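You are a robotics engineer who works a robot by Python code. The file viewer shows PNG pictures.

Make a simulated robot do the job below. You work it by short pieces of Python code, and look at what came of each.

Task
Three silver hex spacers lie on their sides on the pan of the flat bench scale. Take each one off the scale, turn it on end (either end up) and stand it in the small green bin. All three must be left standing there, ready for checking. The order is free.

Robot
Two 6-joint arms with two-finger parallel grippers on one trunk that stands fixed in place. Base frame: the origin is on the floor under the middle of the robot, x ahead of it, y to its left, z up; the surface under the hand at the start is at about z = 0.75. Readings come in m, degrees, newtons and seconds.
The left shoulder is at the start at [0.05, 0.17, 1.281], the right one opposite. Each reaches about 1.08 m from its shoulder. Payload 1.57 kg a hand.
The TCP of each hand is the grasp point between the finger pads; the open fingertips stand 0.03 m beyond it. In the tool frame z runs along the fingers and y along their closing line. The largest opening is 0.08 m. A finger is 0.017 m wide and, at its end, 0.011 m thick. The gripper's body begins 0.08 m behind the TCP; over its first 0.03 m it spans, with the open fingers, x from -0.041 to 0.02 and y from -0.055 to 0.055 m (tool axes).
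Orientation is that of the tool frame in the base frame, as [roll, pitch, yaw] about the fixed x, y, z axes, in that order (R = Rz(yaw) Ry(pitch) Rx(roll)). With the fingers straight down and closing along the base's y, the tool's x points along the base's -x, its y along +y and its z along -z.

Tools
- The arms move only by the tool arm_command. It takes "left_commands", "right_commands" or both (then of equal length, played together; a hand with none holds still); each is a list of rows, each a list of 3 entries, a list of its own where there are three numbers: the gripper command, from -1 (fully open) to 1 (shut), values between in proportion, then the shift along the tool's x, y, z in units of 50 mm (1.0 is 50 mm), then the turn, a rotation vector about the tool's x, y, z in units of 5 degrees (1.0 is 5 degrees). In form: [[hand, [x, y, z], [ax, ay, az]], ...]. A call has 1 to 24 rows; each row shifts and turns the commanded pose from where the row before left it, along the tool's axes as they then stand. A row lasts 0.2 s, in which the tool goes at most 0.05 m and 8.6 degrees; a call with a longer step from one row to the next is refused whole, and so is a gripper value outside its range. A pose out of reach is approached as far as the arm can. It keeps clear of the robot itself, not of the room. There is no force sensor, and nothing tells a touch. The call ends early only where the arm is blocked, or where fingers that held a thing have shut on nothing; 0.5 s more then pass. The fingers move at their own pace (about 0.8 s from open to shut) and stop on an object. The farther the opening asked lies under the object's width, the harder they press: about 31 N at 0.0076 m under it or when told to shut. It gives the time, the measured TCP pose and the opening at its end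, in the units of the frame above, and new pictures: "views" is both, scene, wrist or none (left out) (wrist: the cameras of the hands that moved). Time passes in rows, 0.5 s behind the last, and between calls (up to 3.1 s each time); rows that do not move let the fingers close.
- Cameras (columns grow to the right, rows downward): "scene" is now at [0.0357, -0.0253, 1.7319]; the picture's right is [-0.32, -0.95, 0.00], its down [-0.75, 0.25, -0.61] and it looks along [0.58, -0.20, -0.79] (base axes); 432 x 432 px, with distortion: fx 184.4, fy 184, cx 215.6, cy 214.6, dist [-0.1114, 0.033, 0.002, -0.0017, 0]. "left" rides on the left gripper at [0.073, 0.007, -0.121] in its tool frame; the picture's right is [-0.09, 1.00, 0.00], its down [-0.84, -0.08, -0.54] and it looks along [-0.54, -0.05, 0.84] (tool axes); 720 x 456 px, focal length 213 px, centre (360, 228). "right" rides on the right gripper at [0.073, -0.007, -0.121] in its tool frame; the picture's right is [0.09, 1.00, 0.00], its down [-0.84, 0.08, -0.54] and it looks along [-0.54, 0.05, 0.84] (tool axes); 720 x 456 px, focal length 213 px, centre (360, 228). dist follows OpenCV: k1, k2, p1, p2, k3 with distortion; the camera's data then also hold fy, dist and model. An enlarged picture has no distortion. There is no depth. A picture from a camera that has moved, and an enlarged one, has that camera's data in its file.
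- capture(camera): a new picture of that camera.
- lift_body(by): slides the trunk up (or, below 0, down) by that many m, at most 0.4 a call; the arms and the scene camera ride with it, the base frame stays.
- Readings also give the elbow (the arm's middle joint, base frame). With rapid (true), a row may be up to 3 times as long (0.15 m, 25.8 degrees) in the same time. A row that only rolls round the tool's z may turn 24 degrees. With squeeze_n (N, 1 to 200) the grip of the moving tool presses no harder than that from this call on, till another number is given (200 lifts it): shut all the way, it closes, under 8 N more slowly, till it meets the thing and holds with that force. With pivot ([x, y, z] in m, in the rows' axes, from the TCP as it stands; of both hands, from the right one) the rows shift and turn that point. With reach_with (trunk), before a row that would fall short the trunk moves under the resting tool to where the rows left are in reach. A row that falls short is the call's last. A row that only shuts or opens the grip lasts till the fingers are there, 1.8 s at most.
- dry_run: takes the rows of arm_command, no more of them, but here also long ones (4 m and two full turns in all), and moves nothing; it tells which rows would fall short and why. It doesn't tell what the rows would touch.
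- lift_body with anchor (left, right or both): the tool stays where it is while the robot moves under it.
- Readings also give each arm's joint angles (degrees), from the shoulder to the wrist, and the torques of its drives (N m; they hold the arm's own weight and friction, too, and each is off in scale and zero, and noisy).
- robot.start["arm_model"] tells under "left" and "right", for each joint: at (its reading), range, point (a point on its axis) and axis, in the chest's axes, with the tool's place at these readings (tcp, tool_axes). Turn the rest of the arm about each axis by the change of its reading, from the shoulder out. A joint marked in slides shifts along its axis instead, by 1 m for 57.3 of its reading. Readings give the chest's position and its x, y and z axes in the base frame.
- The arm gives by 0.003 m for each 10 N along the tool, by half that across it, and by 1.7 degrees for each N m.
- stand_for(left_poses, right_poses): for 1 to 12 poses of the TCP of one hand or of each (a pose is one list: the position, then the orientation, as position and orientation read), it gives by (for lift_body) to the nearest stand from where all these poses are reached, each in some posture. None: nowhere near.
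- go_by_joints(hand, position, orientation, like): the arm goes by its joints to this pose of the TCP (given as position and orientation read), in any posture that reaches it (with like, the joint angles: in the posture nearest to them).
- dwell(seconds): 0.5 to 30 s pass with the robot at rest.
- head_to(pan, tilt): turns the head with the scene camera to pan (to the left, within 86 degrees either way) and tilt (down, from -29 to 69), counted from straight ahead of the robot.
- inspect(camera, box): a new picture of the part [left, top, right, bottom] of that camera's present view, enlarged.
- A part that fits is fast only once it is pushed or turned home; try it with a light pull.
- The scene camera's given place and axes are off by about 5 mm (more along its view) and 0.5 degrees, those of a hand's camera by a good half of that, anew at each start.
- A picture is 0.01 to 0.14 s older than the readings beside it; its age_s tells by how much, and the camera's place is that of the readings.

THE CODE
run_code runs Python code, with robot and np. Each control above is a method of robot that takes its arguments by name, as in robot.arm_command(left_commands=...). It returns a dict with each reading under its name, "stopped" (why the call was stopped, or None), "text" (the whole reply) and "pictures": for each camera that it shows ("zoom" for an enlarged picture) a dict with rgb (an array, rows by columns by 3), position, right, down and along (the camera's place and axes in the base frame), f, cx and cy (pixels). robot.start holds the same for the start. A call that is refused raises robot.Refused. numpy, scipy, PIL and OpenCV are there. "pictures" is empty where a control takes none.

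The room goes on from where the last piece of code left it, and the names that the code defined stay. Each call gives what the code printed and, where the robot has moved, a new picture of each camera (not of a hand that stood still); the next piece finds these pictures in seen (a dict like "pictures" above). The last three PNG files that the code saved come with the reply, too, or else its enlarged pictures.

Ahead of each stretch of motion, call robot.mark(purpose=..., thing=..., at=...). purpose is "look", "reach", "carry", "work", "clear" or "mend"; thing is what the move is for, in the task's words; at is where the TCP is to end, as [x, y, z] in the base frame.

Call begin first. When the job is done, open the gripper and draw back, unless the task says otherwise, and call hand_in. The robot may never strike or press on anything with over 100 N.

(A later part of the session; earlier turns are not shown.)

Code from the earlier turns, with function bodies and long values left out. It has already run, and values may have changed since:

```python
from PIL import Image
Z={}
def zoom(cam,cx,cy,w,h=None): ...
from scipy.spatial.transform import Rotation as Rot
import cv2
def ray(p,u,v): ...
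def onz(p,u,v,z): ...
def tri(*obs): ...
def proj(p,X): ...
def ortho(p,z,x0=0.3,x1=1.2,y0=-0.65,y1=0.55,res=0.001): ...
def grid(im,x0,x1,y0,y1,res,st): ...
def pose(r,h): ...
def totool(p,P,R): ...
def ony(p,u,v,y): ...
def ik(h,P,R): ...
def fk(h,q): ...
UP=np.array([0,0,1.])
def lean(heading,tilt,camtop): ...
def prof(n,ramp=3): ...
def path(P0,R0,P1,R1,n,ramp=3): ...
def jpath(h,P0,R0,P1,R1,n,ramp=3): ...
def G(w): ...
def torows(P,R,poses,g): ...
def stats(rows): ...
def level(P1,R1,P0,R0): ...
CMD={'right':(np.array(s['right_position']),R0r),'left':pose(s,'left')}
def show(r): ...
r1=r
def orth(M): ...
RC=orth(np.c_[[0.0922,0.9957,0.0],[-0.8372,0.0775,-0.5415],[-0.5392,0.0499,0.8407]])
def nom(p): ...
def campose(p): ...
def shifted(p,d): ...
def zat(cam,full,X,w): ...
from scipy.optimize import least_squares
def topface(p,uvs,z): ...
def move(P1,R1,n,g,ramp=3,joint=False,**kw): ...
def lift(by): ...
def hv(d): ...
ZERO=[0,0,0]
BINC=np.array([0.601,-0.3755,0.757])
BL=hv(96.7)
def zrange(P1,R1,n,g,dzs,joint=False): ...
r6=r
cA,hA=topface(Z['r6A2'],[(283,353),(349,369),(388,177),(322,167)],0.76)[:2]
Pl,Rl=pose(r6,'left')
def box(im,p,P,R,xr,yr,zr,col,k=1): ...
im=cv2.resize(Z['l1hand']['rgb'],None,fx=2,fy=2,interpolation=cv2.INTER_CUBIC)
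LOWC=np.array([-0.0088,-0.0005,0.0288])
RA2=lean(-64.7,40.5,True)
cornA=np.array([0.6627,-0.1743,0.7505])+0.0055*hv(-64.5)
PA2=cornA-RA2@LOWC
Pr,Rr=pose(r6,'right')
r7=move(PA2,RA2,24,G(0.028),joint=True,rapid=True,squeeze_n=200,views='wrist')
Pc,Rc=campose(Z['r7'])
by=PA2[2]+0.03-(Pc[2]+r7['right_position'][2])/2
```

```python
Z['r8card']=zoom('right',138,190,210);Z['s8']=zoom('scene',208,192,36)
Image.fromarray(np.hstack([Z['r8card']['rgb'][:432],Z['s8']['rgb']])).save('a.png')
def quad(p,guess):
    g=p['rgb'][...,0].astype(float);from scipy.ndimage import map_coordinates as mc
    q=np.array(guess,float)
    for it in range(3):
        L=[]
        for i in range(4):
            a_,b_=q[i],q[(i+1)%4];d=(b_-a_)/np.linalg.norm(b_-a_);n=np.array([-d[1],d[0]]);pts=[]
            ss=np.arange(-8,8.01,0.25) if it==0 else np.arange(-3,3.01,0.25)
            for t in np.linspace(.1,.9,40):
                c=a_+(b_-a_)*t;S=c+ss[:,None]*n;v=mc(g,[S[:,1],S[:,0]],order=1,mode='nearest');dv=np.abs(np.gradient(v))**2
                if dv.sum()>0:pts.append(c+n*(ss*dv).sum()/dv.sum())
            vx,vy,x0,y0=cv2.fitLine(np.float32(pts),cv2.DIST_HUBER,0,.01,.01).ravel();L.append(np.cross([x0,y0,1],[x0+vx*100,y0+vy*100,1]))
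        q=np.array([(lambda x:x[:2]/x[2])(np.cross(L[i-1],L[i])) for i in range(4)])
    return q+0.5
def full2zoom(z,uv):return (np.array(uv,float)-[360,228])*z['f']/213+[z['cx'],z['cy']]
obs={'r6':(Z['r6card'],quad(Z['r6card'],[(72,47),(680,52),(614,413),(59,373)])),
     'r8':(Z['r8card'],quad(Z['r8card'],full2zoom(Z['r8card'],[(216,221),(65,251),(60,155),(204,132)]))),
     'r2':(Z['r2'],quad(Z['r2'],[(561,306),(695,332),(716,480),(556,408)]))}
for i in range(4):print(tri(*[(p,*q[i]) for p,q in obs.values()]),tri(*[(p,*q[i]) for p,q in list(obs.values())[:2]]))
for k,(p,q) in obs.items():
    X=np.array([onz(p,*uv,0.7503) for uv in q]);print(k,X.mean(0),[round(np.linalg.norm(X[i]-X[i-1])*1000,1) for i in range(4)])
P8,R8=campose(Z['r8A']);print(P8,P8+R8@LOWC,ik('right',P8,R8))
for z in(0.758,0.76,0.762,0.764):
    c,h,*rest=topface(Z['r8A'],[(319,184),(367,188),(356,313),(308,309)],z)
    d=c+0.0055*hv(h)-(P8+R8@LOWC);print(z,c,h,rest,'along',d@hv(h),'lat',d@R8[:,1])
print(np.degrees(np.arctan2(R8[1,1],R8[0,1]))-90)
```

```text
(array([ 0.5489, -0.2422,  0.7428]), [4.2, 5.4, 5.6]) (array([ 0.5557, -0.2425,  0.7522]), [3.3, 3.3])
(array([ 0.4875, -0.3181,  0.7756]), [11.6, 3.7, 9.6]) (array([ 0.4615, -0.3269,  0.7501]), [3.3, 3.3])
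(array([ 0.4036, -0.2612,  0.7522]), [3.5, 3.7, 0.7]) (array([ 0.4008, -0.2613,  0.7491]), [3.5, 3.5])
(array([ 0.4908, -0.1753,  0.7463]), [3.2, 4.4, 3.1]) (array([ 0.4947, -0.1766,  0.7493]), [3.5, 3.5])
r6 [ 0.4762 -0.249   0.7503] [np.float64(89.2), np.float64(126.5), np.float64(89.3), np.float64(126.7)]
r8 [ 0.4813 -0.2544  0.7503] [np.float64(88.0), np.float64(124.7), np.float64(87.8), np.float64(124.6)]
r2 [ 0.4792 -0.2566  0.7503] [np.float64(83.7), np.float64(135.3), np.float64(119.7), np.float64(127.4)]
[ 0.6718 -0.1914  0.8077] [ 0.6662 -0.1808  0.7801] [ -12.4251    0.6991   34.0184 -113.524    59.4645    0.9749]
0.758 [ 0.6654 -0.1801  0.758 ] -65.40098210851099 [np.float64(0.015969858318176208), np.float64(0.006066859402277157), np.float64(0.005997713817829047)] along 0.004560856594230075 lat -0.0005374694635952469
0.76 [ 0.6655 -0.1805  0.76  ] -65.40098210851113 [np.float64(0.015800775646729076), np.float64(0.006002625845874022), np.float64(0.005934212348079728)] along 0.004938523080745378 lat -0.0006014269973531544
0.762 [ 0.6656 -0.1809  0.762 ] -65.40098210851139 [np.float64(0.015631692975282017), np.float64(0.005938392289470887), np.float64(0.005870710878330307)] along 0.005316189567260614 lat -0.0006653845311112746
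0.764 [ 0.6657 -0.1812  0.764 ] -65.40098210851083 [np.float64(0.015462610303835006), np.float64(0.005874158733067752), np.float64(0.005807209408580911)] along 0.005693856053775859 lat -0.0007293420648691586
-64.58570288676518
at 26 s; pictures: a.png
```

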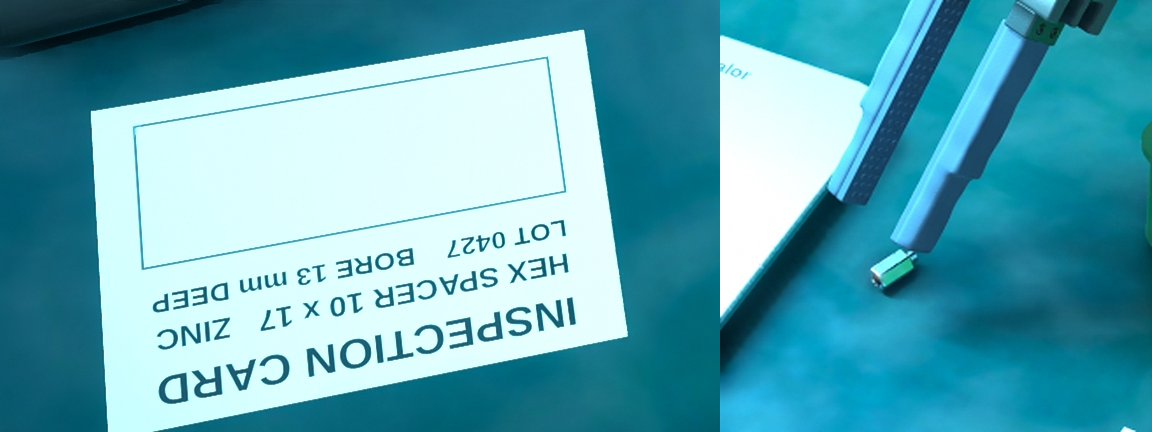

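```python
RA2=lean(-65.2,40.5,True)
P1=CMD['right'][0]+0.004*hv(-65.2)-0.0006*RA2[:,1]
move(P1,RA2,1,G(0.028))
r=lift(-0.030)
Z['r9A']=zoom('right',360,215,100);Z['s9']=zoom('scene',208,192,24)
Image.fromarray(np.hstack([Z['r9A']['rgb'][:432],Z['s9']['rgb']])).save('a.png')
P9,R9=campose(Z['r9A']);print(P9,P9+R9@LOWC)
```

```text
stopped None; t 26.0; right_position [0.6693, -0.194, 0.8089]; right_orientation [-179.9, -40.6, 114.8]; right_grip_width 0.0283; right_joint angles [12.7, 0.0, 7.8, 9.2, 34.1, -113.3, 59.7]; right_joint torques [0.01, 0.02, 0.06, -0.37, 0.51, -0.4, -0.04]; left_position [0.6492, 0.2301, 0.8821]; left_orientation [179.8, 64.8, 169.7]; chest position [0.0019, -0.0001, 0.9776]; 
stopped None; t 27.0; right_position [0.6715, -0.193, 0.778]; right_orientation [-179.9, -40.7, 114.8]; right_grip_width 0.0283; right_joint angles [12.7, 0.0, 7.8, 9.3, 34.2, -113.4, 59.7]; right_joint torques [-0.45, 0.0, -0.22, -0.17, 0.42, -0.24, -0.01]; left_position [0.6498, 0.2296, 0.8529]; left_orientation [179.8, 64.9, 169.6]; chest position [0.001, 0.0004, 0.9473]; 
[ 0.6724 -0.1937  0.7787] [ 0.6669 -0.1829  0.7512]
at 27 s; pictures: scene, right, left, a.png
```

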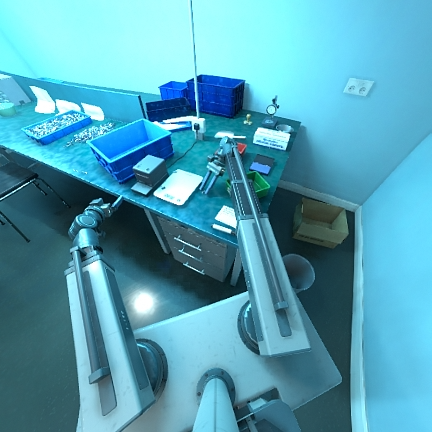

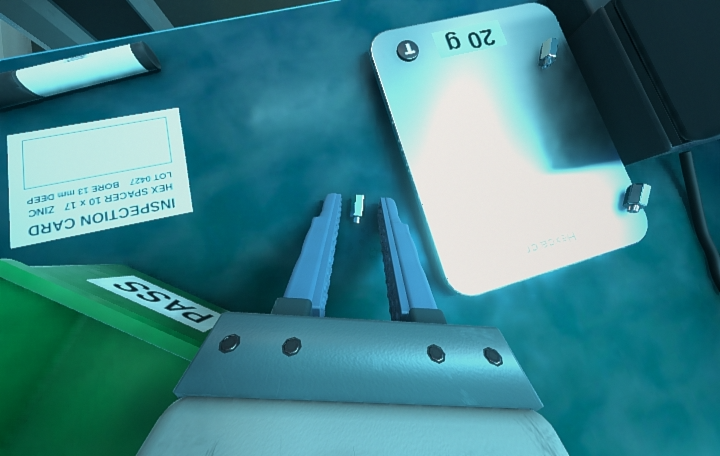

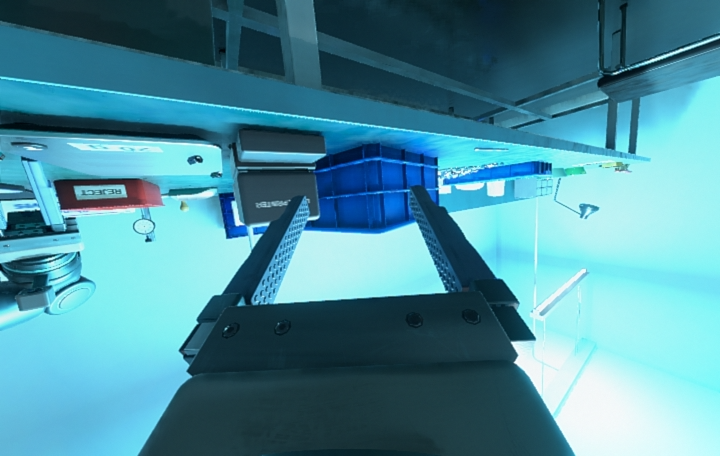

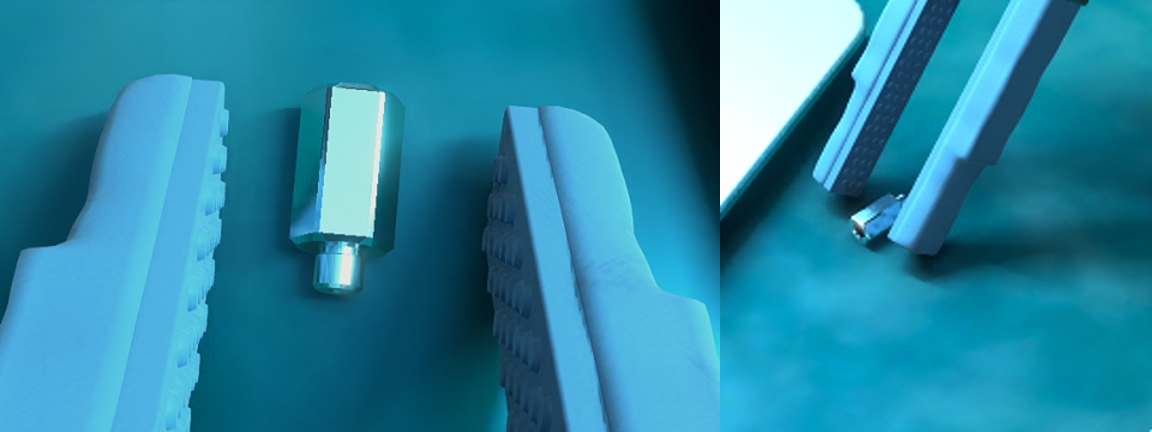

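```python
r=robot.arm_command(right_commands=[[1,ZERO,ZERO]]);show(r)
Z['r10A']=zoom('right',360,215,100);Z['s10']=zoom('scene',208,192,24)
Image.fromarray(np.hstack([Z['r10A']['rgb'][:432],Z['s10']['rgb']])).save('a.png')
```

```text
stopped None; t 27.9; right_position [0.6712, -0.1926, 0.778]; right_orientation [-179.8, -40.7, 114.7]; right_grip_width 0.0109; right_joint angles [12.6, 0.0, 7.8, 9.2, 34.1, -113.4, 59.8]; right_joint torques [0.11, -0.03, 0.65, 0.7, 0.45, -0.2, -0.01]; left_position [0.6499, 0.2298, 0.8529]; left_orientation [179.8, 64.9, 169.6]; chest position [0.0009, 0.0005, 0.9474];
at 28 s; pictures: scene, right, a.png
```

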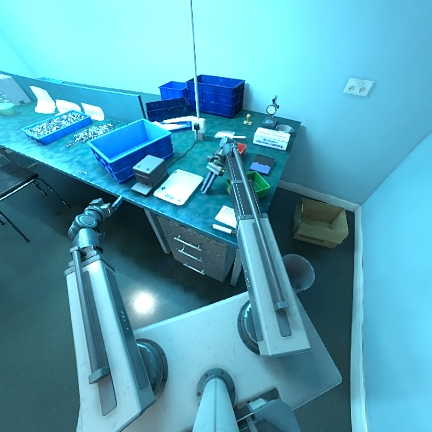

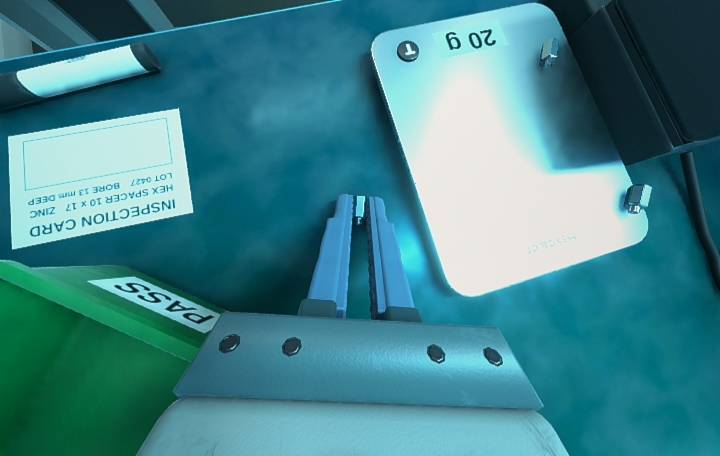

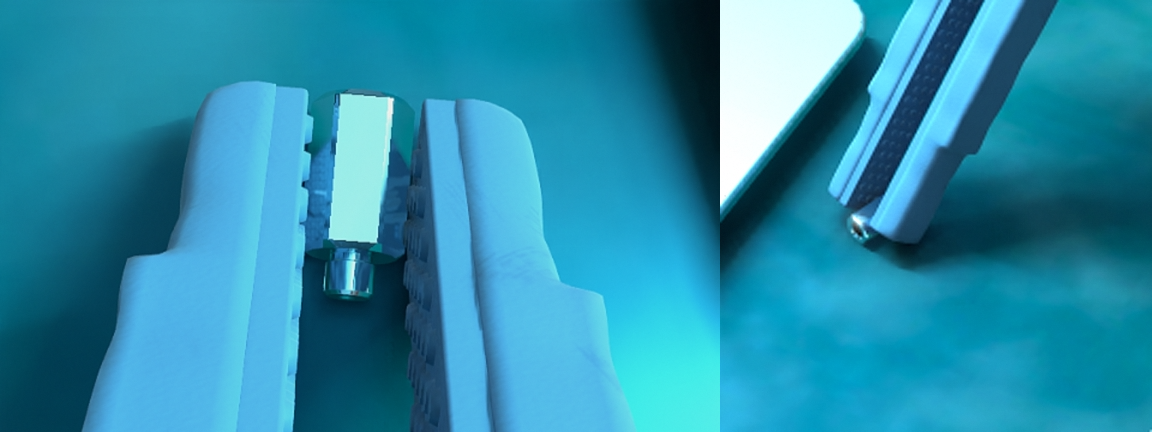

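```python
# base centre of the spacer in the tool frame
sA=np.array([-np.cos(np.radians(40.6)),0,-np.sin(np.radians(40.6))])
BASE=np.array([-0.0077,-0.0005,0.0212])-0.0156*sA;print(BASE)
RpA=lean(96.7,45,False);spotA=BINC-0.002*BL
PpA=spotA-RpA@BASE
robot.mark(purpose='carry',thing='first silver hex spacer',at=PpA.tolist())
r=lift(0.145)
Z['r11A']=zoom('right',360,215,100)
df=np.abs(Z['r11A']['rgb'][110:230,335:380].astype(float)-Z['r10A']['rgb'][110:230,335:380]).mean();print(df)
assert r['right_grip_width']>0.009
Pc,Rc=campose(Z['r11A']);Pr,Rr=pose(r,'right')
print(CMD['right'][0],Pc,Pr)
CMD['right']=((Pc+Pr)/2,orth(Rc+Rr+2*CMD['right'][1]))
ps=path(*CMD['right'],level(PpA,RpA,*CMD['right']),RpA,20,4)
for P_,R_ in ps[::2]:print(P_+R_@BASE,ik('right',P_,R_))
print(zrange(PpA,RpA,20,1,[-3,-2,-1,0,1,2,3]))
Image.fromarray(np.hstack([Z['r10A']['rgb'],Z['r11A']['rgb']])).save('a.png')
```

```text
[ 0.0041 -0.0005  0.0314]
stopped None; t 30.1; right_position [0.6708, -0.1927, 0.9224]; right_orientation [-179.7, -40.7, 114.8]; right_grip_width 0.0109; right_joint angles [12.7, 0.0, 7.8, 9.2, 34.2, -113.5, 59.8]; right_joint torques [0.39, -0.01, 0.15, -0.19, 0.61, -0.39, 0.0]; left_position [0.6499, 0.2303, 0.9959]; left_orientation [179.8, 64.8, 169.7]; chest position [0.0008, 0.0007, 1.0901]; 
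29.437037037037037
[ 0.6718 -0.1938  0.9243] [ 0.6715 -0.194   0.9227] [ 0.6708 -0.1927  0.9224]
[ 0.6602 -0.1742  0.8978] [ -12.5579    0.6954   32.9943 -112.7251   59.7025    1.0897]
[ 0.6578 -0.1855  0.8813] [ -12.0413    0.6827   27.3773 -109.3541   59.5697    1.0897]
[ 0.654  -0.2071  0.8602] [ -11.1739    0.6626   18.5731 -104.0654   60.1524    1.0897]
[ 0.6499 -0.2321  0.846 ] [-10.2523   0.6426   9.8256 -99.0465  61.6272   1.0897]
[ 0.6451 -0.2593  0.8393] [ -9.2718   0.6228   0.9773 -94.4517  63.9109   1.0897]
[ 0.6391 -0.2873  0.8403] [ -8.2273   0.6032  -8.0867 -90.4309  66.9226   1.0897]
[ 0.6317 -0.3148  0.8489] [ -7.113    0.5838 -17.4342 -87.128   70.5663   1.0897]
[ 0.6225 -0.3406  0.8649] [ -5.9227   0.5647 -27.0797 -84.6731  74.7141   1.0897]
[ 0.6112 -0.3632  0.8878] [ -4.6493   0.5458 -36.9837 -83.1714  79.1963   1.0897]
[ 0.603  -0.3753  0.9052] [ -3.808    0.5341 -43.2685 -82.7479  82.0754   1.0897]
[-3, -2, -1, 0, 1]
at 30 s; pictures: scene, right, left, a.png
```

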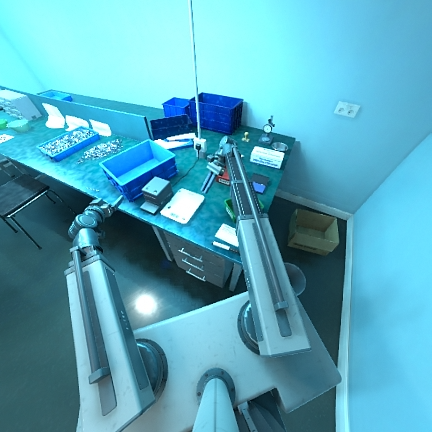

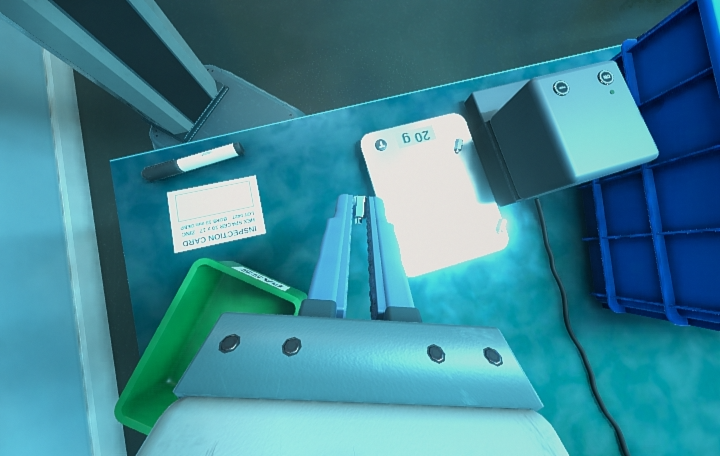

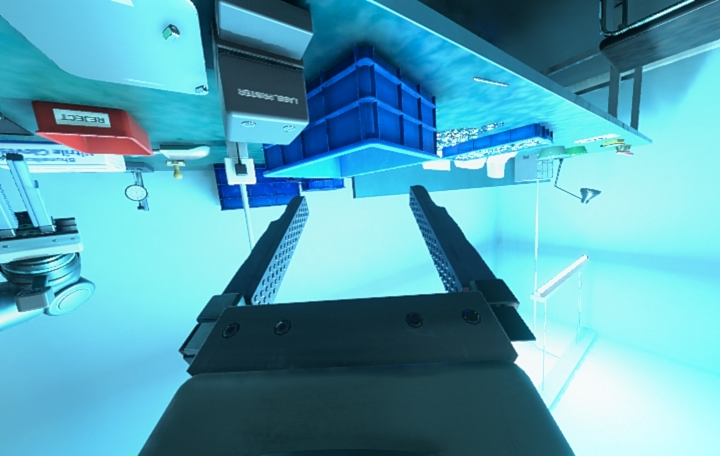

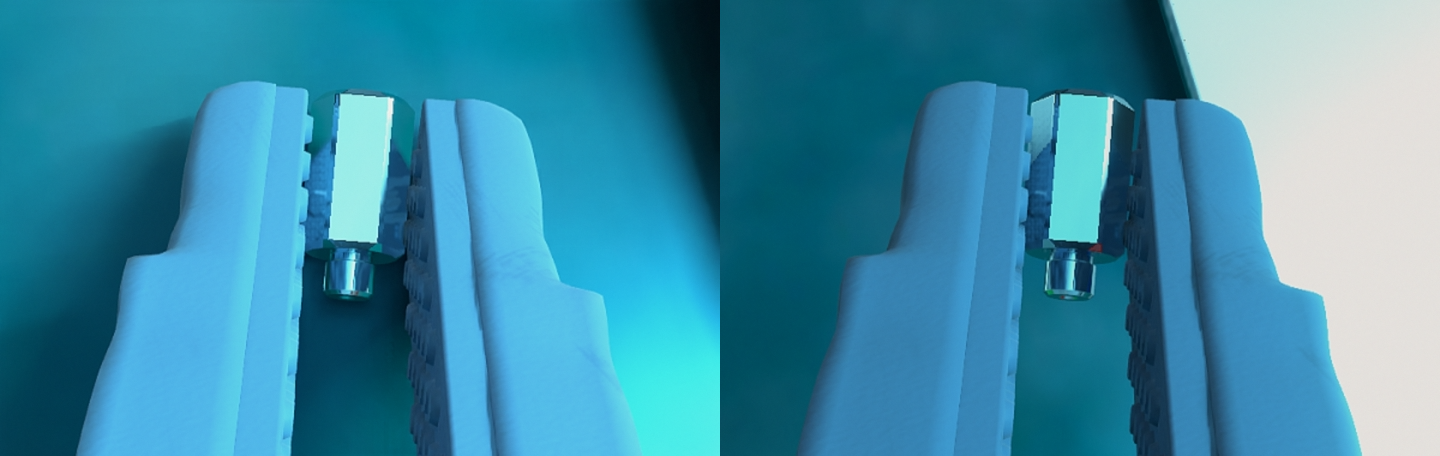

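```python
def move(P1,R1,n,g,ramp=3,joint=False,dz=0,**kw):
    P0,R0=CMD['right'];P1=level(P1,R1,P0,R0);Pz=P1+[0,0,dz]
    ps=jpath('right',P0,R0,Pz,R1,n,ramp) if joint else path(P0,R0,Pz,R1,n,ramp)
    rows=torows(P0,R0,ps,g)
    t=robot.dry_run(right_commands=rows)['text']
    if 'every row is in reach' not in t: raise RuntimeError(t)
    r=robot.arm_command(right_commands=rows,**kw)
    CMD['right']=(P1,R1) if r['stopped'] is None else pose(r,'right')
    show(r);return r
r12=move(PpA,RpA,20,1,ramp=4,dz=-0.0008,views='wrist')
Z['r12']=r12['pictures']['right'];Z['r12A']=zoom('right',360,215,100)
Z['r12bin']=zat('right',Z['r12'],BINC+[0,0,0.03],240)
Image.fromarray(np.hstack([Z['r12A']['rgb'],Z['r12bin']['rgb']])).save('a.png')
print(CMD['right'][0],campose(Z['r12'])[0],Rot.from_matrix(RpA).as_euler('xyz',degrees=True))
```

```text
stopped None; t 33.4; right_position [0.6309, -0.314, 0.8848]; right_orientation [-176.8, 19.9, 103.0]; right_grip_width 0.0109; right_joint angles [6.9, 0.0, 4.4, 5.8, -19.7, -86.3, 71.3]; right_joint torques [-0.2, 0.01, 0.31, 0.36, -0.23, -0.03, -0.01]; left_position [0.6499, 0.2295, 0.9972]; left_orientation [179.8, 64.8, 169.7]; chest position [0.0006, -0.0001, 1.0918]; 
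[ 0.5995 -0.3583  0.9341] [ 0.6318 -0.3142  0.8853] [180.   45.   96.7]
at 33 s; pictures: scene, right, a.png
```

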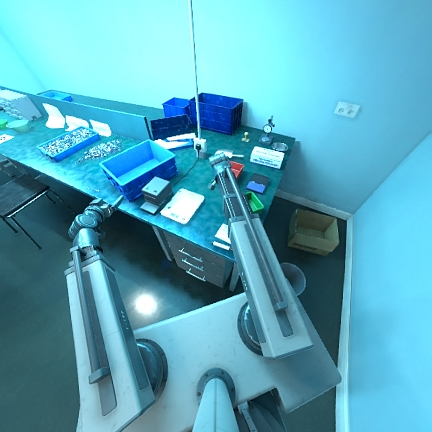

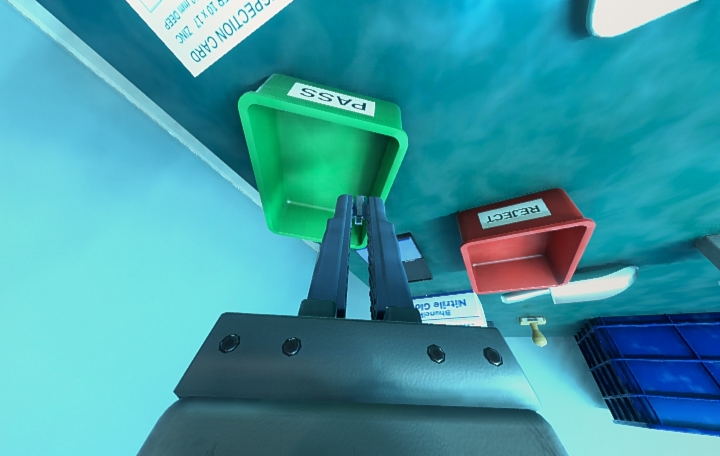

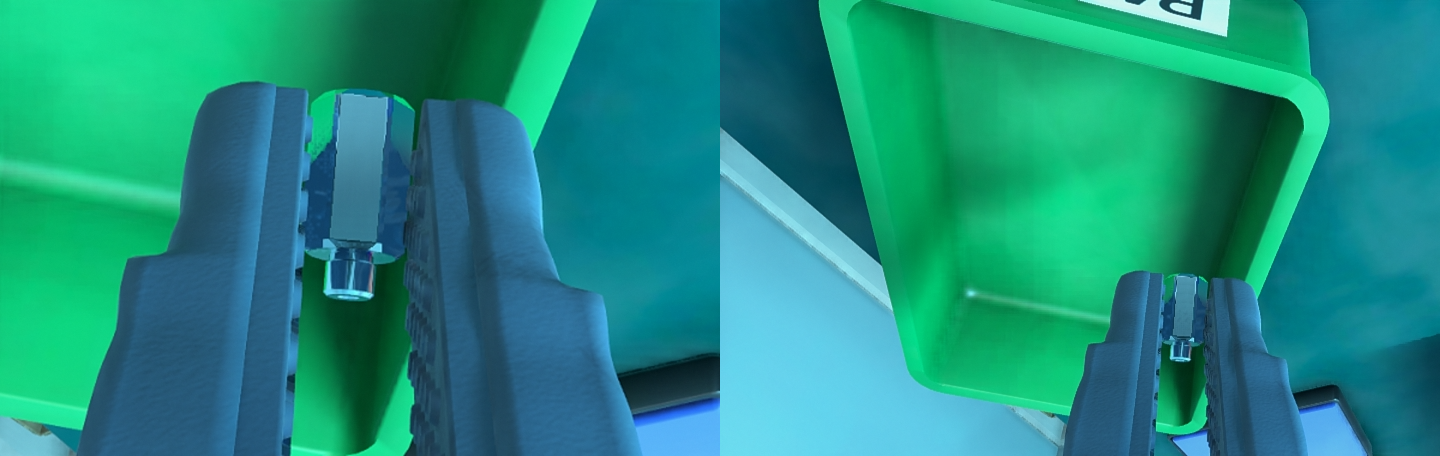

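```python
print(r12['text'])
Pc,Rc=campose(Z['r12']);Pr,Rr=pose(r12,'right')
print(ik('right',Pc,Rc),ik('right',Pr,Rr))
for i in(12,13,14):print(i+1,ps[i][0],ik('right',*ps[i]))
CMD['right']=((Pc+Pr)/2,orth(Rc+Rr))
print(zrange(PpA,RpA,8,1,[-4,-3,-2,-1,0,1,2,3,4]))
Z['r12b2']=zoom('right',325,160,280)
def enh(im):
    g=im.astype(float).mean(2);h=cv2.GaussianBlur(g,(0,0),1.5)-cv2.GaussianBlur(g,(0,0),8);return np.clip(128+h*20,0,255).astype(np.uint8)
Image.fromarray(np.vstack([np.hstack([enh(Z['bin']['rgb']),enh(Z['r6pass']['rgb'])]),np.hstack([enh(Z['r5bin']['rgb']),enh(Z['r12b2']['rgb'])])])).save('a.png')
```

```text
t: 33.4
left_position: [0.6499, 0.2295, 0.9972]
left_orientation: [179.8, 64.8, 169.7]
left_grip_width: 0.0799
left_joint angles: [13.3, 0.0, 0.2, 0.6, 40.3, -33.8, -45.7]
left_joint torques: [0.03, -0.01, 0.17, 0.25, 0.36, 0.64, -0.01]
left_elbow: [0.3535, 0.2431, 1.0912]
right_position: [0.6309, -0.314, 0.8848]
right_orientation: [-176.8, 19.9, 103.0]
right_grip_width: 0.0109
right_joint angles: [6.9, 0.0, 4.4, 5.8, -19.7, -86.3, 71.3]
right_joint torques: [-0.2, 0.01, 0.31, 0.36, -0.23, -0.03, -0.01]
right_elbow: [0.5271, -0.2281, 1.0923]
right hand out of reach, approached as far as the arm can: row 14 (row 14: the arm can't take that pose from this posture; short by 0.006 m and 3.0 degrees)
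right joints allow a turn about the tool's z of: [100.0, -240.0]
trunk travel left (down, up): [-0.597, 0.373]
chest position: [0.0006, -0.0001, 1.0918]
chest axes: [[1.0, 0.0, -0.0011], [0.0, 1.0, 0.0], [0.0011, 0.0, 1.0]]
head pan, tilt: [-18.8, 52.1]
[ -6.7916   0.5801 -19.7917 -86.3157  71.4592   1.0919] [ -6.7675   0.5795 -19.8381 -86.4221  71.4199   1.0913]
13 [ 0.6327 -0.3091  0.88  ] [ -7.113    0.5838 -17.4342 -87.128   70.5663   1.0897]
14 [ 0.6277 -0.3197  0.8865] [ -6.5278   0.5742 -22.2209 -85.7872  72.5867   1.0897]
15 [ 0.6223 -0.3297  0.8946] [ -5.9227   0.5647 -27.0797 -84.6731  74.7141   1.0897]
[-4, -3, -2, -1, 0, 1]
at 33 s; pictures: scene, a.png
```

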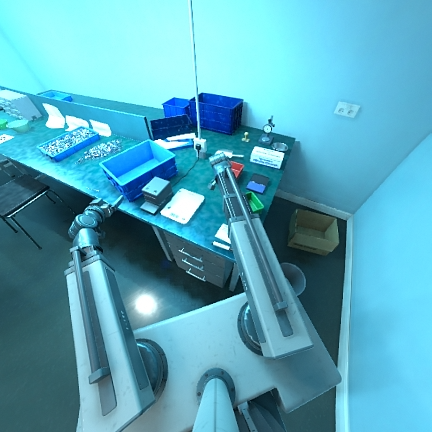

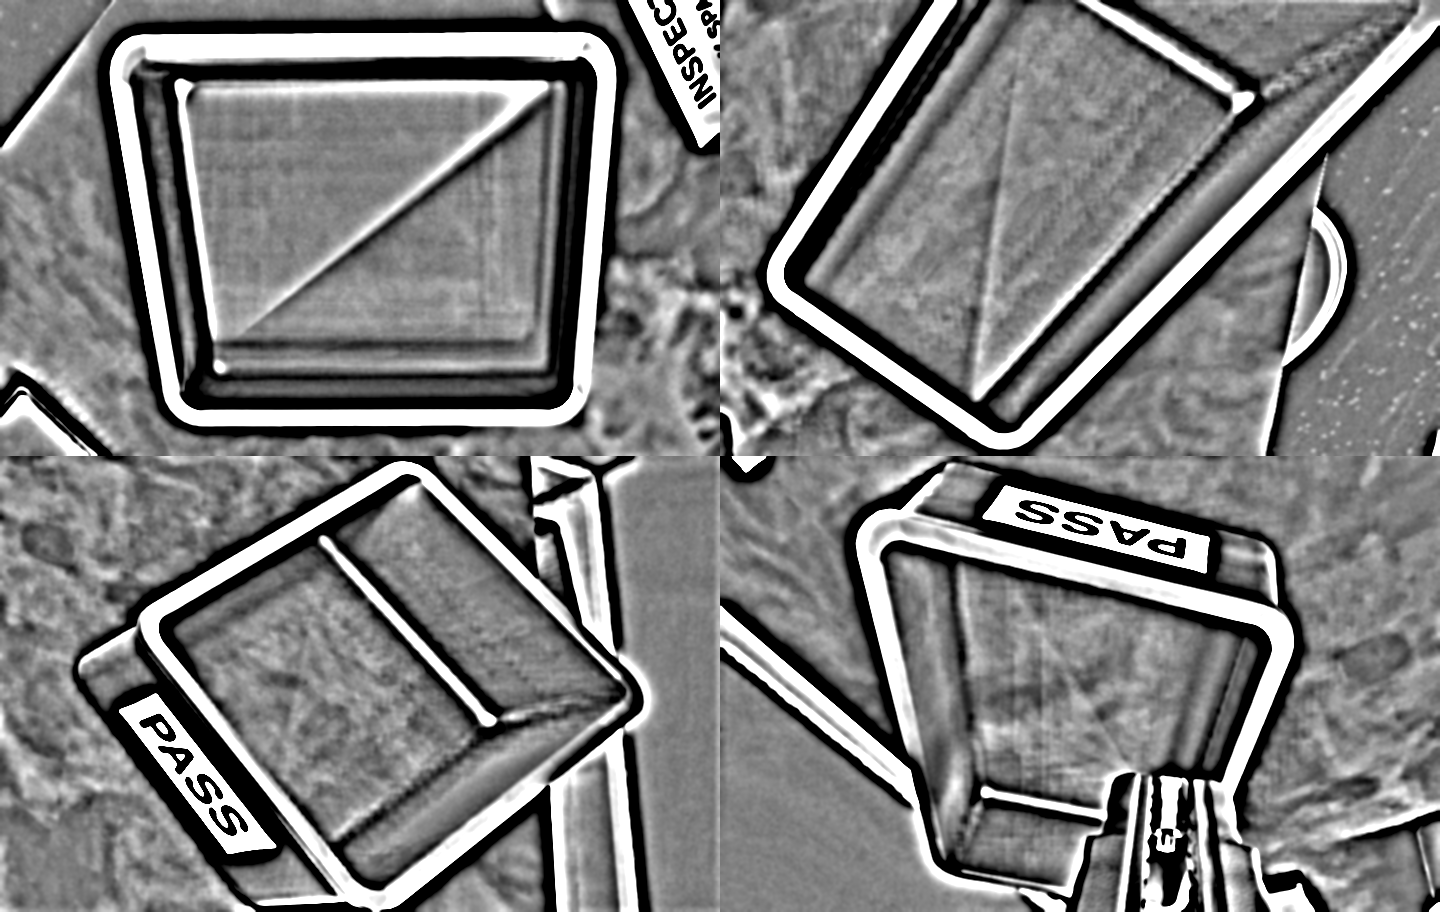

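```python
P0,R0=CMD['right']
for dz in(-10,-6,-4,-3,-2,-1,0,1,2,3,4,6,10):
    print(dz,robot.dry_run(right_commands=torows(P0,R0,[(P0+[0,0,dz/1000],R0)],1))['text'][:135])
print(zrange(PpA,RpA,8,1,[-8,-7,-6,-5,-4,1,1.5,2]))
```

```text
-10 right hand would fall short: row 1 (row 1: the arm can't take that pose from this posture; short by 0.009 m and 0.0 degrees; no clear p
-6 right hand would fall short: row 1 (row 1: the arm can't take that pose from this posture; short by 0.005 m and 0.0 degrees; no clear p
-4 right hand would fall short: row 1 (row 1: the arm can't take that pose from this posture; short by 0.003 m and 0.0 degrees; no clear p
-3 every row is in reach
-2 every row is in reach
-1 every row is in reach
0 every row is in reach
1 every row is in reach
2 every row is in reach
3 right hand would fall short: row 1 (row 1: the arm can't take that pose from this posture; short by 0.004 m and 0.0 degrees; no clear p
4 right hand would fall short: row 1 (row 1: the arm can't take that pose from this posture; short by 0.005 m and 0.0 degrees; no clear p
6 right hand would fall short: row 1 (row 1: the arm can't take that pose from this posture; short by 0.007 m and 0.0 degrees; no clear p
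10 right hand would fall short: row 1 (row 1: the arm can't take that pose from this posture; short by 0.011 m and 0.0 degrees; no clear p
[-4, 1, 1.5]
at 33 s; pictures: scene
```

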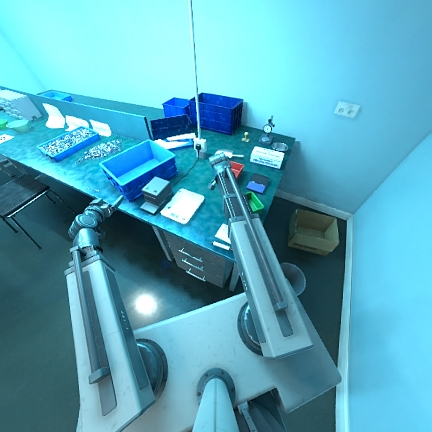

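```python
r13=move(PpA,RpA,8,1,dz=-0.0012,views='wrist')
print([l for l in r13['text'].split('\n') if 'reach' in l])
Z['r13']=r13['pictures']['right'];Z['r13A']=zoom('right',360,215,100)
Z['r13bin']=zat('right',Z['r13'],BINC+[0,0,0.03],280)
Image.fromarray(np.hstack([Z['r13A']['rgb'],Z['r13bin']['rgb']])).save('a.png')
print(CMD['right'][0],campose(Z['r13'])[0],Rot.from_matrix(campose(Z['r13'])[1]).as_euler('xyz',degrees=True))
```

```text
stopped None; t 35.5; right_position [0.5962, -0.359, 0.9338]; right_orientation [179.9, 44.8, 96.4]; right_grip_width 0.0109; right_joint angles [3.8, 0.0, 3.0, 4.4, -44.3, -82.7, 82.8]; right_joint torques [0.49, 0.01, 0.1, 0.15, -0.64, 0.11, -0.06]; left_position [0.6498, 0.2295, 0.9973]; left_orientation [179.8, 64.8, 169.7]; chest position [0.0005, -0.0001, 1.0918]; 
[]
[ 0.5995 -0.3583  0.9361] [ 0.5994 -0.3594  0.9355] [179.9224  44.823   96.4073]
at 35 s; pictures: scene, right, a.png
```

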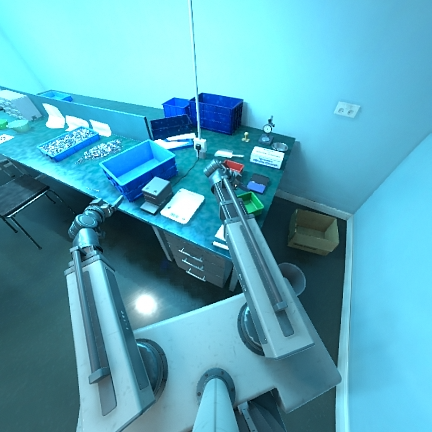

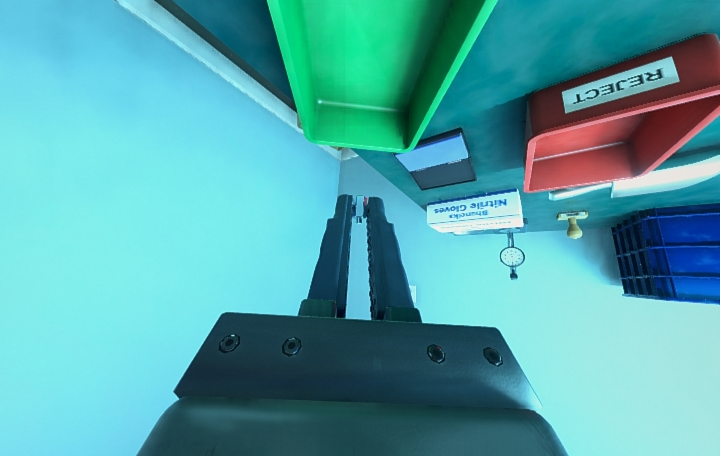

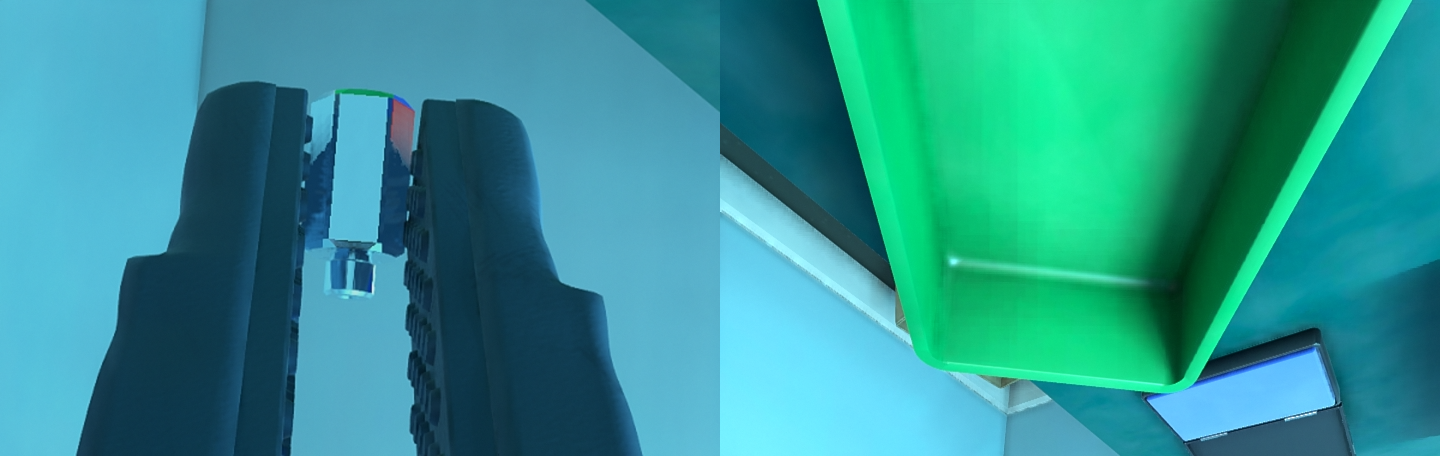

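```python
Z['r13lab']=zoom('right',620,85,150);Z['r1full']=r1['pictures']['right']
OB=[] # (station, picture, point, u, v)
def addq(st,p,name,guess):
    q=quad(p,guess);print(st,name,np.abs(q-np.array(guess)).max().round(1),end=' | ')
    for i in range(4):OB.append((st,p,name+str(i),*q[i]))
addq(6,Z['r6card'],'c',obs['r6'][1]);addq(8,Z['r8card'],'c',obs['r8'][1])
CX=np.array([onz(Z['r8card'],*uv,0.7503) for uv in obs['r8'][1]]);addq(7,Z['r7'],'c',proj(Z['r7'],CX))
OB+=[(0,Z['card'],'c1',122,43),(0,Z['card'],'c3',593,261),(0,Z['r0b2'],'c0',613,238),(2,Z['r2'],'c0',561.5,306),(2,Z['r2'],'c3',556,408),(12,Z['r12'],'c1',195,76.5)]
addq(1,Z['r1bin'],'p',[(146,256),(168,245),(263,386),(236,389)])
addq(5,Z['r5bin'],'p',[(120,255),(157,238),(276,391),(228,398)])
addq(12,Z['r12b2'],'p',[(489,81),(487,116),(262,61),(287,29)])
OB+=[(2,Z['r2'],'p0',557,220),(2,Z['r2'],'p1',582,210),(2,Z['r2'],'p2',648,275),(2,Z['r2'],'p3',611,281)]
addq(13,Z['r13lab'],'j',full2zoom(Z['r13lab'],[(562,93),(672,57),(679,81),(567,113)]))
OB+=[(12,Z['r12'],'j%d'%i,*uv) for i,uv in enumerate([(478,214),(541,199),(551,214),(483,229.5)])]
OB+=[(2,Z['r2'],'j%d'%i,*uv) for i,uv in enumerate([(515,92),(465,76),(475,55),(527,71)])]
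OB+=[(st,Z[k],'h',*uv) for st,k,uv in[(0,'bin',(183,91)),(1,'r1bin',(498,260)),(5,'r5bin',(487,264)),(6,'r6pass',(522,100)),(12,'r12bin',(251,293)),(13,'r13bin',(235,262))]]
OB+=[(0,Z['r1'],'T',396,84),(1,Z['r1A'],'T',325,395),(2,Z['r2'],'T',345,307),(6,Z['r6'],'T',296.5,285),(8,Z['r8'],'T',400,85)]
names=sorted({o[2] for o in OB});sts=sorted({o[0] for o in OB})
X0=np.array([tri(*[(o[1],o[3],o[4]) for o in OB if o[2]==n])[0] for n in names])
def corr(p,m,e=np.zeros(6)):
    C=orth(np.c_[p['right'],p['down'],p['along']]);q=dict(p);q['position']=np.array(p['position'])+C@m[:3]+e[:3]
    C=C@Rot.from_rotvec(m[3:]+e[3:]).as_matrix();q['right'],q['down'],q['along']=C.T;return q
def res(x):
    m=x[:6];E=x[6:6+6*len(sts)].reshape(-1,6);X=x[6+6*len(sts):].reshape(-1,3);out=[m[:3]/0.003,m[3:]/0.005,(E/([0.0007]*3+[0.002]*3)).ravel()]
    for st,p,n,u,v in OB:
        sg=0.7 if p['f']<220 else 1.2
        if n=='h':sg=p['f']*0.002
        out.append((proj(corr(p,m,E[sts.index(st)]),X[names.index(n)])[0]-[u,v])/sg)
    cz=np.array([X[names.index('c%d'%i)][2] for i in range(4)]);out.append((cz-cz.mean())/0.0001)
    return np.concatenate(out)
sol=least_squares(res,np.r_[np.zeros(6+6*len(sts)),X0.ravel()],loss='soft_l1',x_scale=0.001)
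MNT=sol.x[:6];EE=sol.x[6:6+6*len(sts)].reshape(-1,6);XX=sol.x[6+6*len(sts):].reshape(-1,3)
print('\nrms',np.sqrt((sol.fun**2).mean()),'mount (tool)',RC@MNT[:3],np.degrees(MNT[3:]))
for n,x in zip(names,XX):print(n,x)
cc=lambda k,st:corr(Z[k],MNT,EE[sts.index(st)])
for z in(0.750,0.753,0.756,0.759):
    a_=[onz(cc('bin',0),*uv,z) for uv in[(250,333),(545,98)]];b_=[onz(cc('r6pass',6),*uv,z) for uv in[(288,120),(259,360)]]
    n=np.cross(a_[1]-a_[0],UP);n/=np.linalg.norm(n);print(z,[(x-a_[0])@n for x in b_])
print('rim',tri((cc('bin',0),567,403),(cc('r1bin',1),168,187),(cc('r5bin',5),160,168),(cc('r6pass',6),65,277)))
print('rim',tri((cc('bin',0),591,62),(cc('r1bin',1),328,425),(cc('r5bin',5),373,434),(cc('r6pass',6),287,433)))
print('rim',tri((cc('bin',0),132,63),(cc('r1bin',1),589,245),(cc('r5bin',5),626,240),(cc('r13bin',13),220,361)))
```

```text
6 c 0.0 | 8 c 0.0 | 7 c 0.9 | 1 p 9.0 | 5 p 1.0 | 12 p 1.5 | 13 j 7.1 | 
rms 0.9535904850421093 mount (tool) [0.0017 0.0007 0.0034] [ 0.0454 -0.1967  0.1227]
T [ 0.6377 -0.0494  0.7693]
c0 [ 0.5553 -0.2417  0.7503]
c1 [ 0.4624 -0.3252  0.7503]
c2 [ 0.4035 -0.2598  0.7503]
c3 [ 0.4966 -0.1763  0.7504]
h [ 0.5549 -0.4557  0.7588]
j0 [ 0.8042 -0.3723  0.7677]
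j1 [ 0.8576 -0.3252  0.7644]
j2 [ 0.8586 -0.3256  0.7899]
j3 [ 0.809  -0.3754  0.7899]
p0 [ 0.6277 -0.2865  0.765 ]
p1 [ 0.6276 -0.2869  0.7902]
p2 [ 0.558  -0.293   0.7911]
p3 [ 0.5574 -0.2943  0.763 ]
0.75 [np.float64(-0.002248206960454658), np.float64(-0.005119854284335411)]
0.753 [np.float64(-0.0012187270301480706), np.float64(-0.0040585994701685425)]
0.756 [np.float64(-0.00018924709984159566), np.float64(-0.0029973446560017094)]
0.759 [np.float64(0.0008402328304648857), np.float64(-0.0019360898418347542)]
rim (array([ 0.6503, -0.2905,  0.8118]), [0.5, 1.0, 0.9, 0.6])
rim (array([ 0.5358, -0.3015,  0.8099]), [0.4, 0.6, 0.2, 0.9])
rim (array([ 0.5505, -0.461 ,  0.8091]), [0.9, 1.3, 2.3, 3.0])
at 35 s; pictures: 200_zoom.png
```

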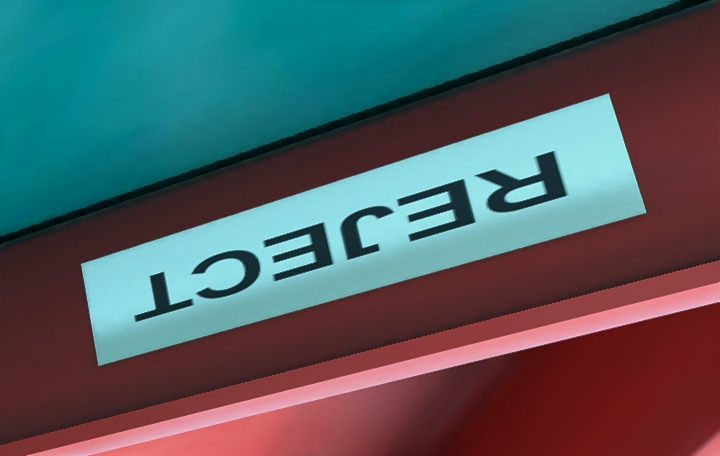

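```python
r14=lift(-0.151)
Z['r14']=robot.capture(camera='right')['pictures']['right'];Z['r14A']=zoom('right',360,215,100)
S14=robot.capture(camera='scene')['pictures']['scene']
P14,R14=campose(Z['r14']);print(P14,ik('right',P14,R14))
u,v=proj(S14,P14+R14@BASE)[0];print(u,v)
Z['s14']=zoom('scene',u,v,26)
Image.fromarray(np.hstack([Z['r14A']['rgb'][:432],Z['s14']['rgb']])).save('a.png')
```

```text
stopped None; t 37.8; right_position [0.5974, -0.36, 0.7848]; right_orientation [179.9, 44.7, 96.4]; right_grip_width 0.0109; right_joint angles [3.8, 0.0, 3.0, 4.4, -44.2, -82.7, 82.7]; right_joint torques [0.28, 0.02, -0.22, -0.05, -0.58, 0.15, -0.04]; left_position [0.6501, 0.23, 0.8472]; left_orientation [179.8, 64.7, 169.7]; chest position [0.0008, -0.0002, 0.9399]; 
[ 0.5996 -0.3586  0.7848] [ -3.7393   0.5323 -44.2526 -82.7443  82.7647   0.9411]
246.56222857882256 188.89448628772774
at 38 s; pictures: scene, right, left, a.png
```

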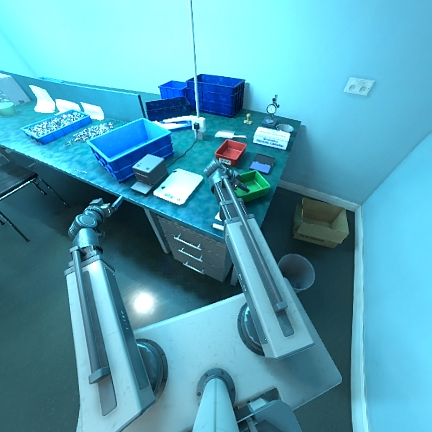

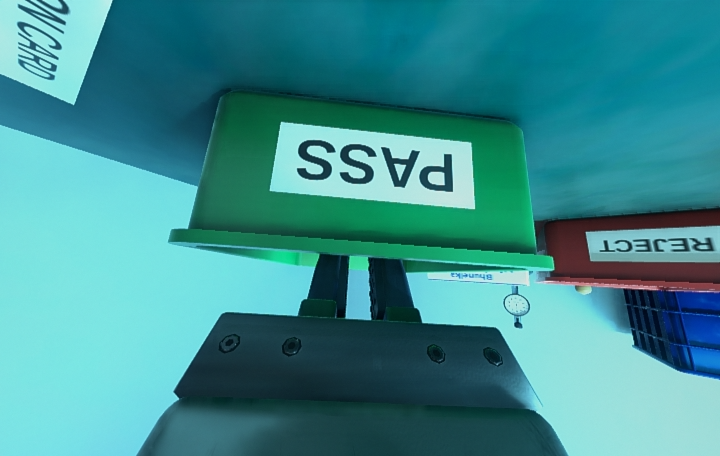

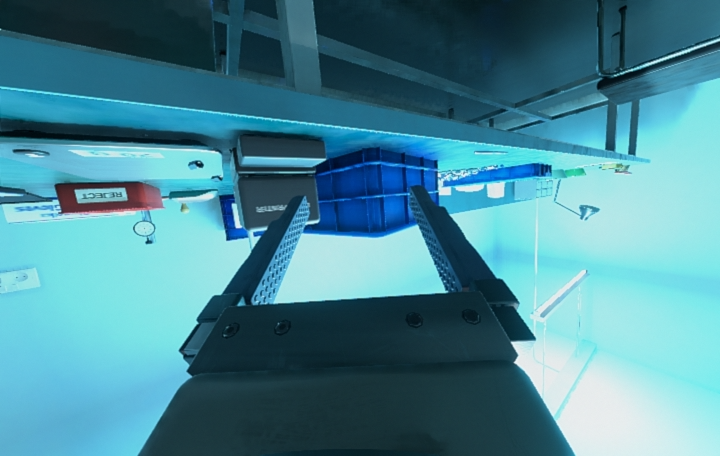

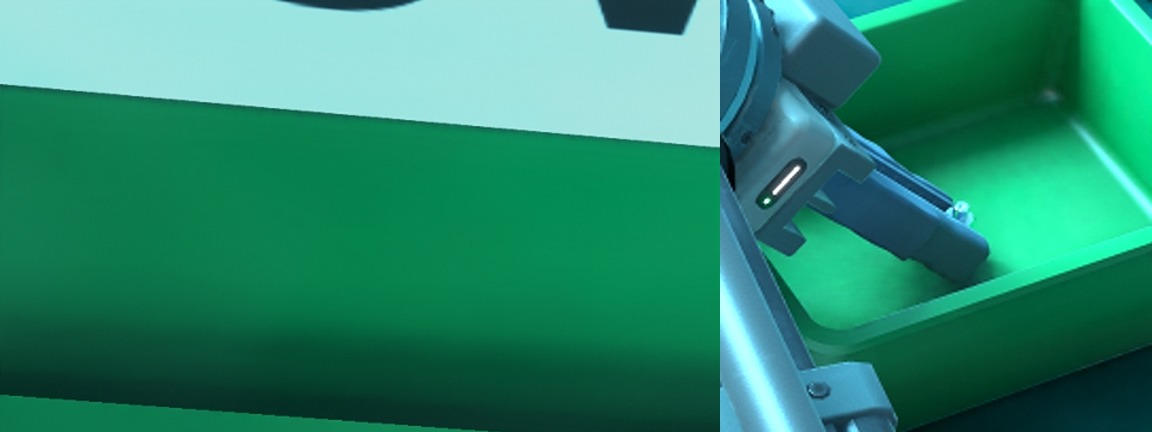

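```python
Z['r14lab']=zoom('right',372,165,260)
r15=lift(-0.003)
Z['r15lab']=zoom('right',372,165,260);Z['s15']=zoom('scene',u,v,26)
gq=[(280,122),(472,142),(475,209),(270,191)]
q14=quad(Z['r14lab'],full2zoom(Z['r14lab'],gq));q15=quad(Z['r15lab'],full2zoom(Z['r15lab'],np.array(gq)+[0,9]))
print(q14,q15)
Image.fromarray(np.hstack([Z['r15lab']['rgb'][:432],Z['s15']['rgb']])).save('a.png')
```

```text
stopped None; t 38.3; right_position [0.5978, -0.3582, 0.782]; right_orientation [179.9, 45.1, 96.4]; right_grip_width 0.0109; right_joint angles [3.7, 0.0, 3.0, 4.4, -44.7, -82.7, 82.9]; right_joint torques [0.14, 0.01, -1.13, -1.03, 0.47, -0.13, -0.05]; left_position [0.6501, 0.2299, 0.844]; left_orientation [179.8, 64.7, 169.7]; chest position [0.0006, 0.0001, 0.9373]; 
[[108.3199 110.8449]
 [634.1508 167.709 ]
 [644.6554 351.4759]
 [ 76.8814 301.0706]] [[102.556  127.8075]
 [635.8577 184.9653]
 [645.5025 368.0861]
 [ 71.0177 319.1366]]
at 38 s; pictures: scene, left, a.png
```

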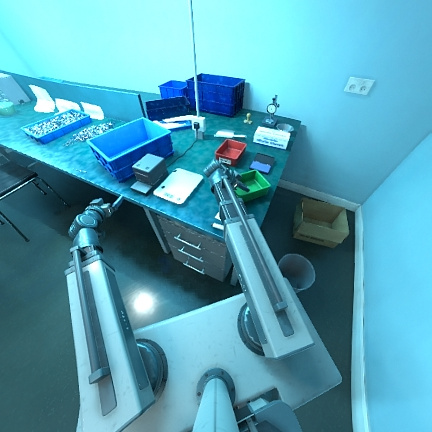

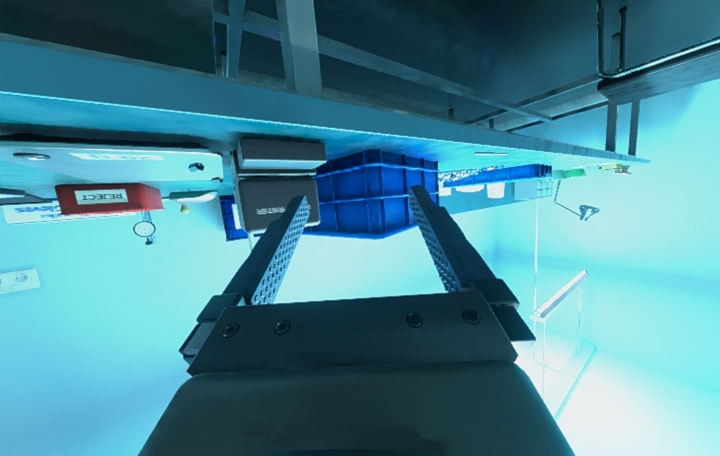

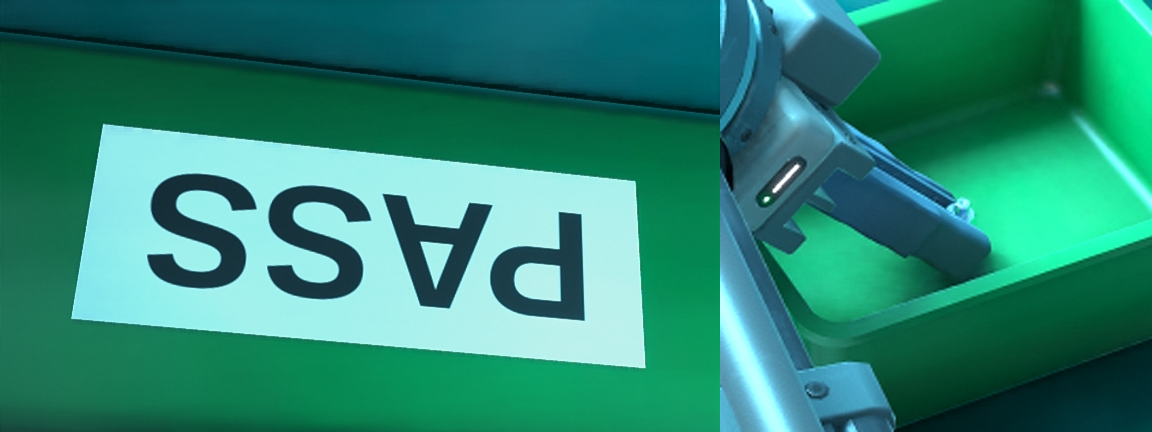

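```python
robot.mark(purpose='clear',thing='first silver hex spacer',at=(CMD['right'][0]+[0,0,0.16]).tolist())
r=robot.arm_command(right_commands=[[G(w),ZERO,ZERO] for w in(0.008,0.0125,0.017,0.023)]);show(r)
Z['s16']=zoom('scene',u,v,20)
Image.fromarray(Z['s16']['rgb']).resize((864,864),Image.BICUBIC).save('a.png')
```

```text
stopped None; t 39.9; right_position [0.5979, -0.3581, 0.7799]; right_orientation [179.7, 44.7, 96.6]; right_grip_width 0.0226; right_joint angles [3.8, 0.0, 3.0, 4.4, -44.3, -82.6, 82.7]; right_joint torques [0.19, -0.01, -0.27, -0.39, -0.51, -0.07, 0.0]; left_position [0.65, 0.2302, 0.844]; left_orientation [179.8, 64.7, 169.7]; chest position [0.0008, -0.0, 0.9373];
at 40 s; pictures: scene, right, a.png
```

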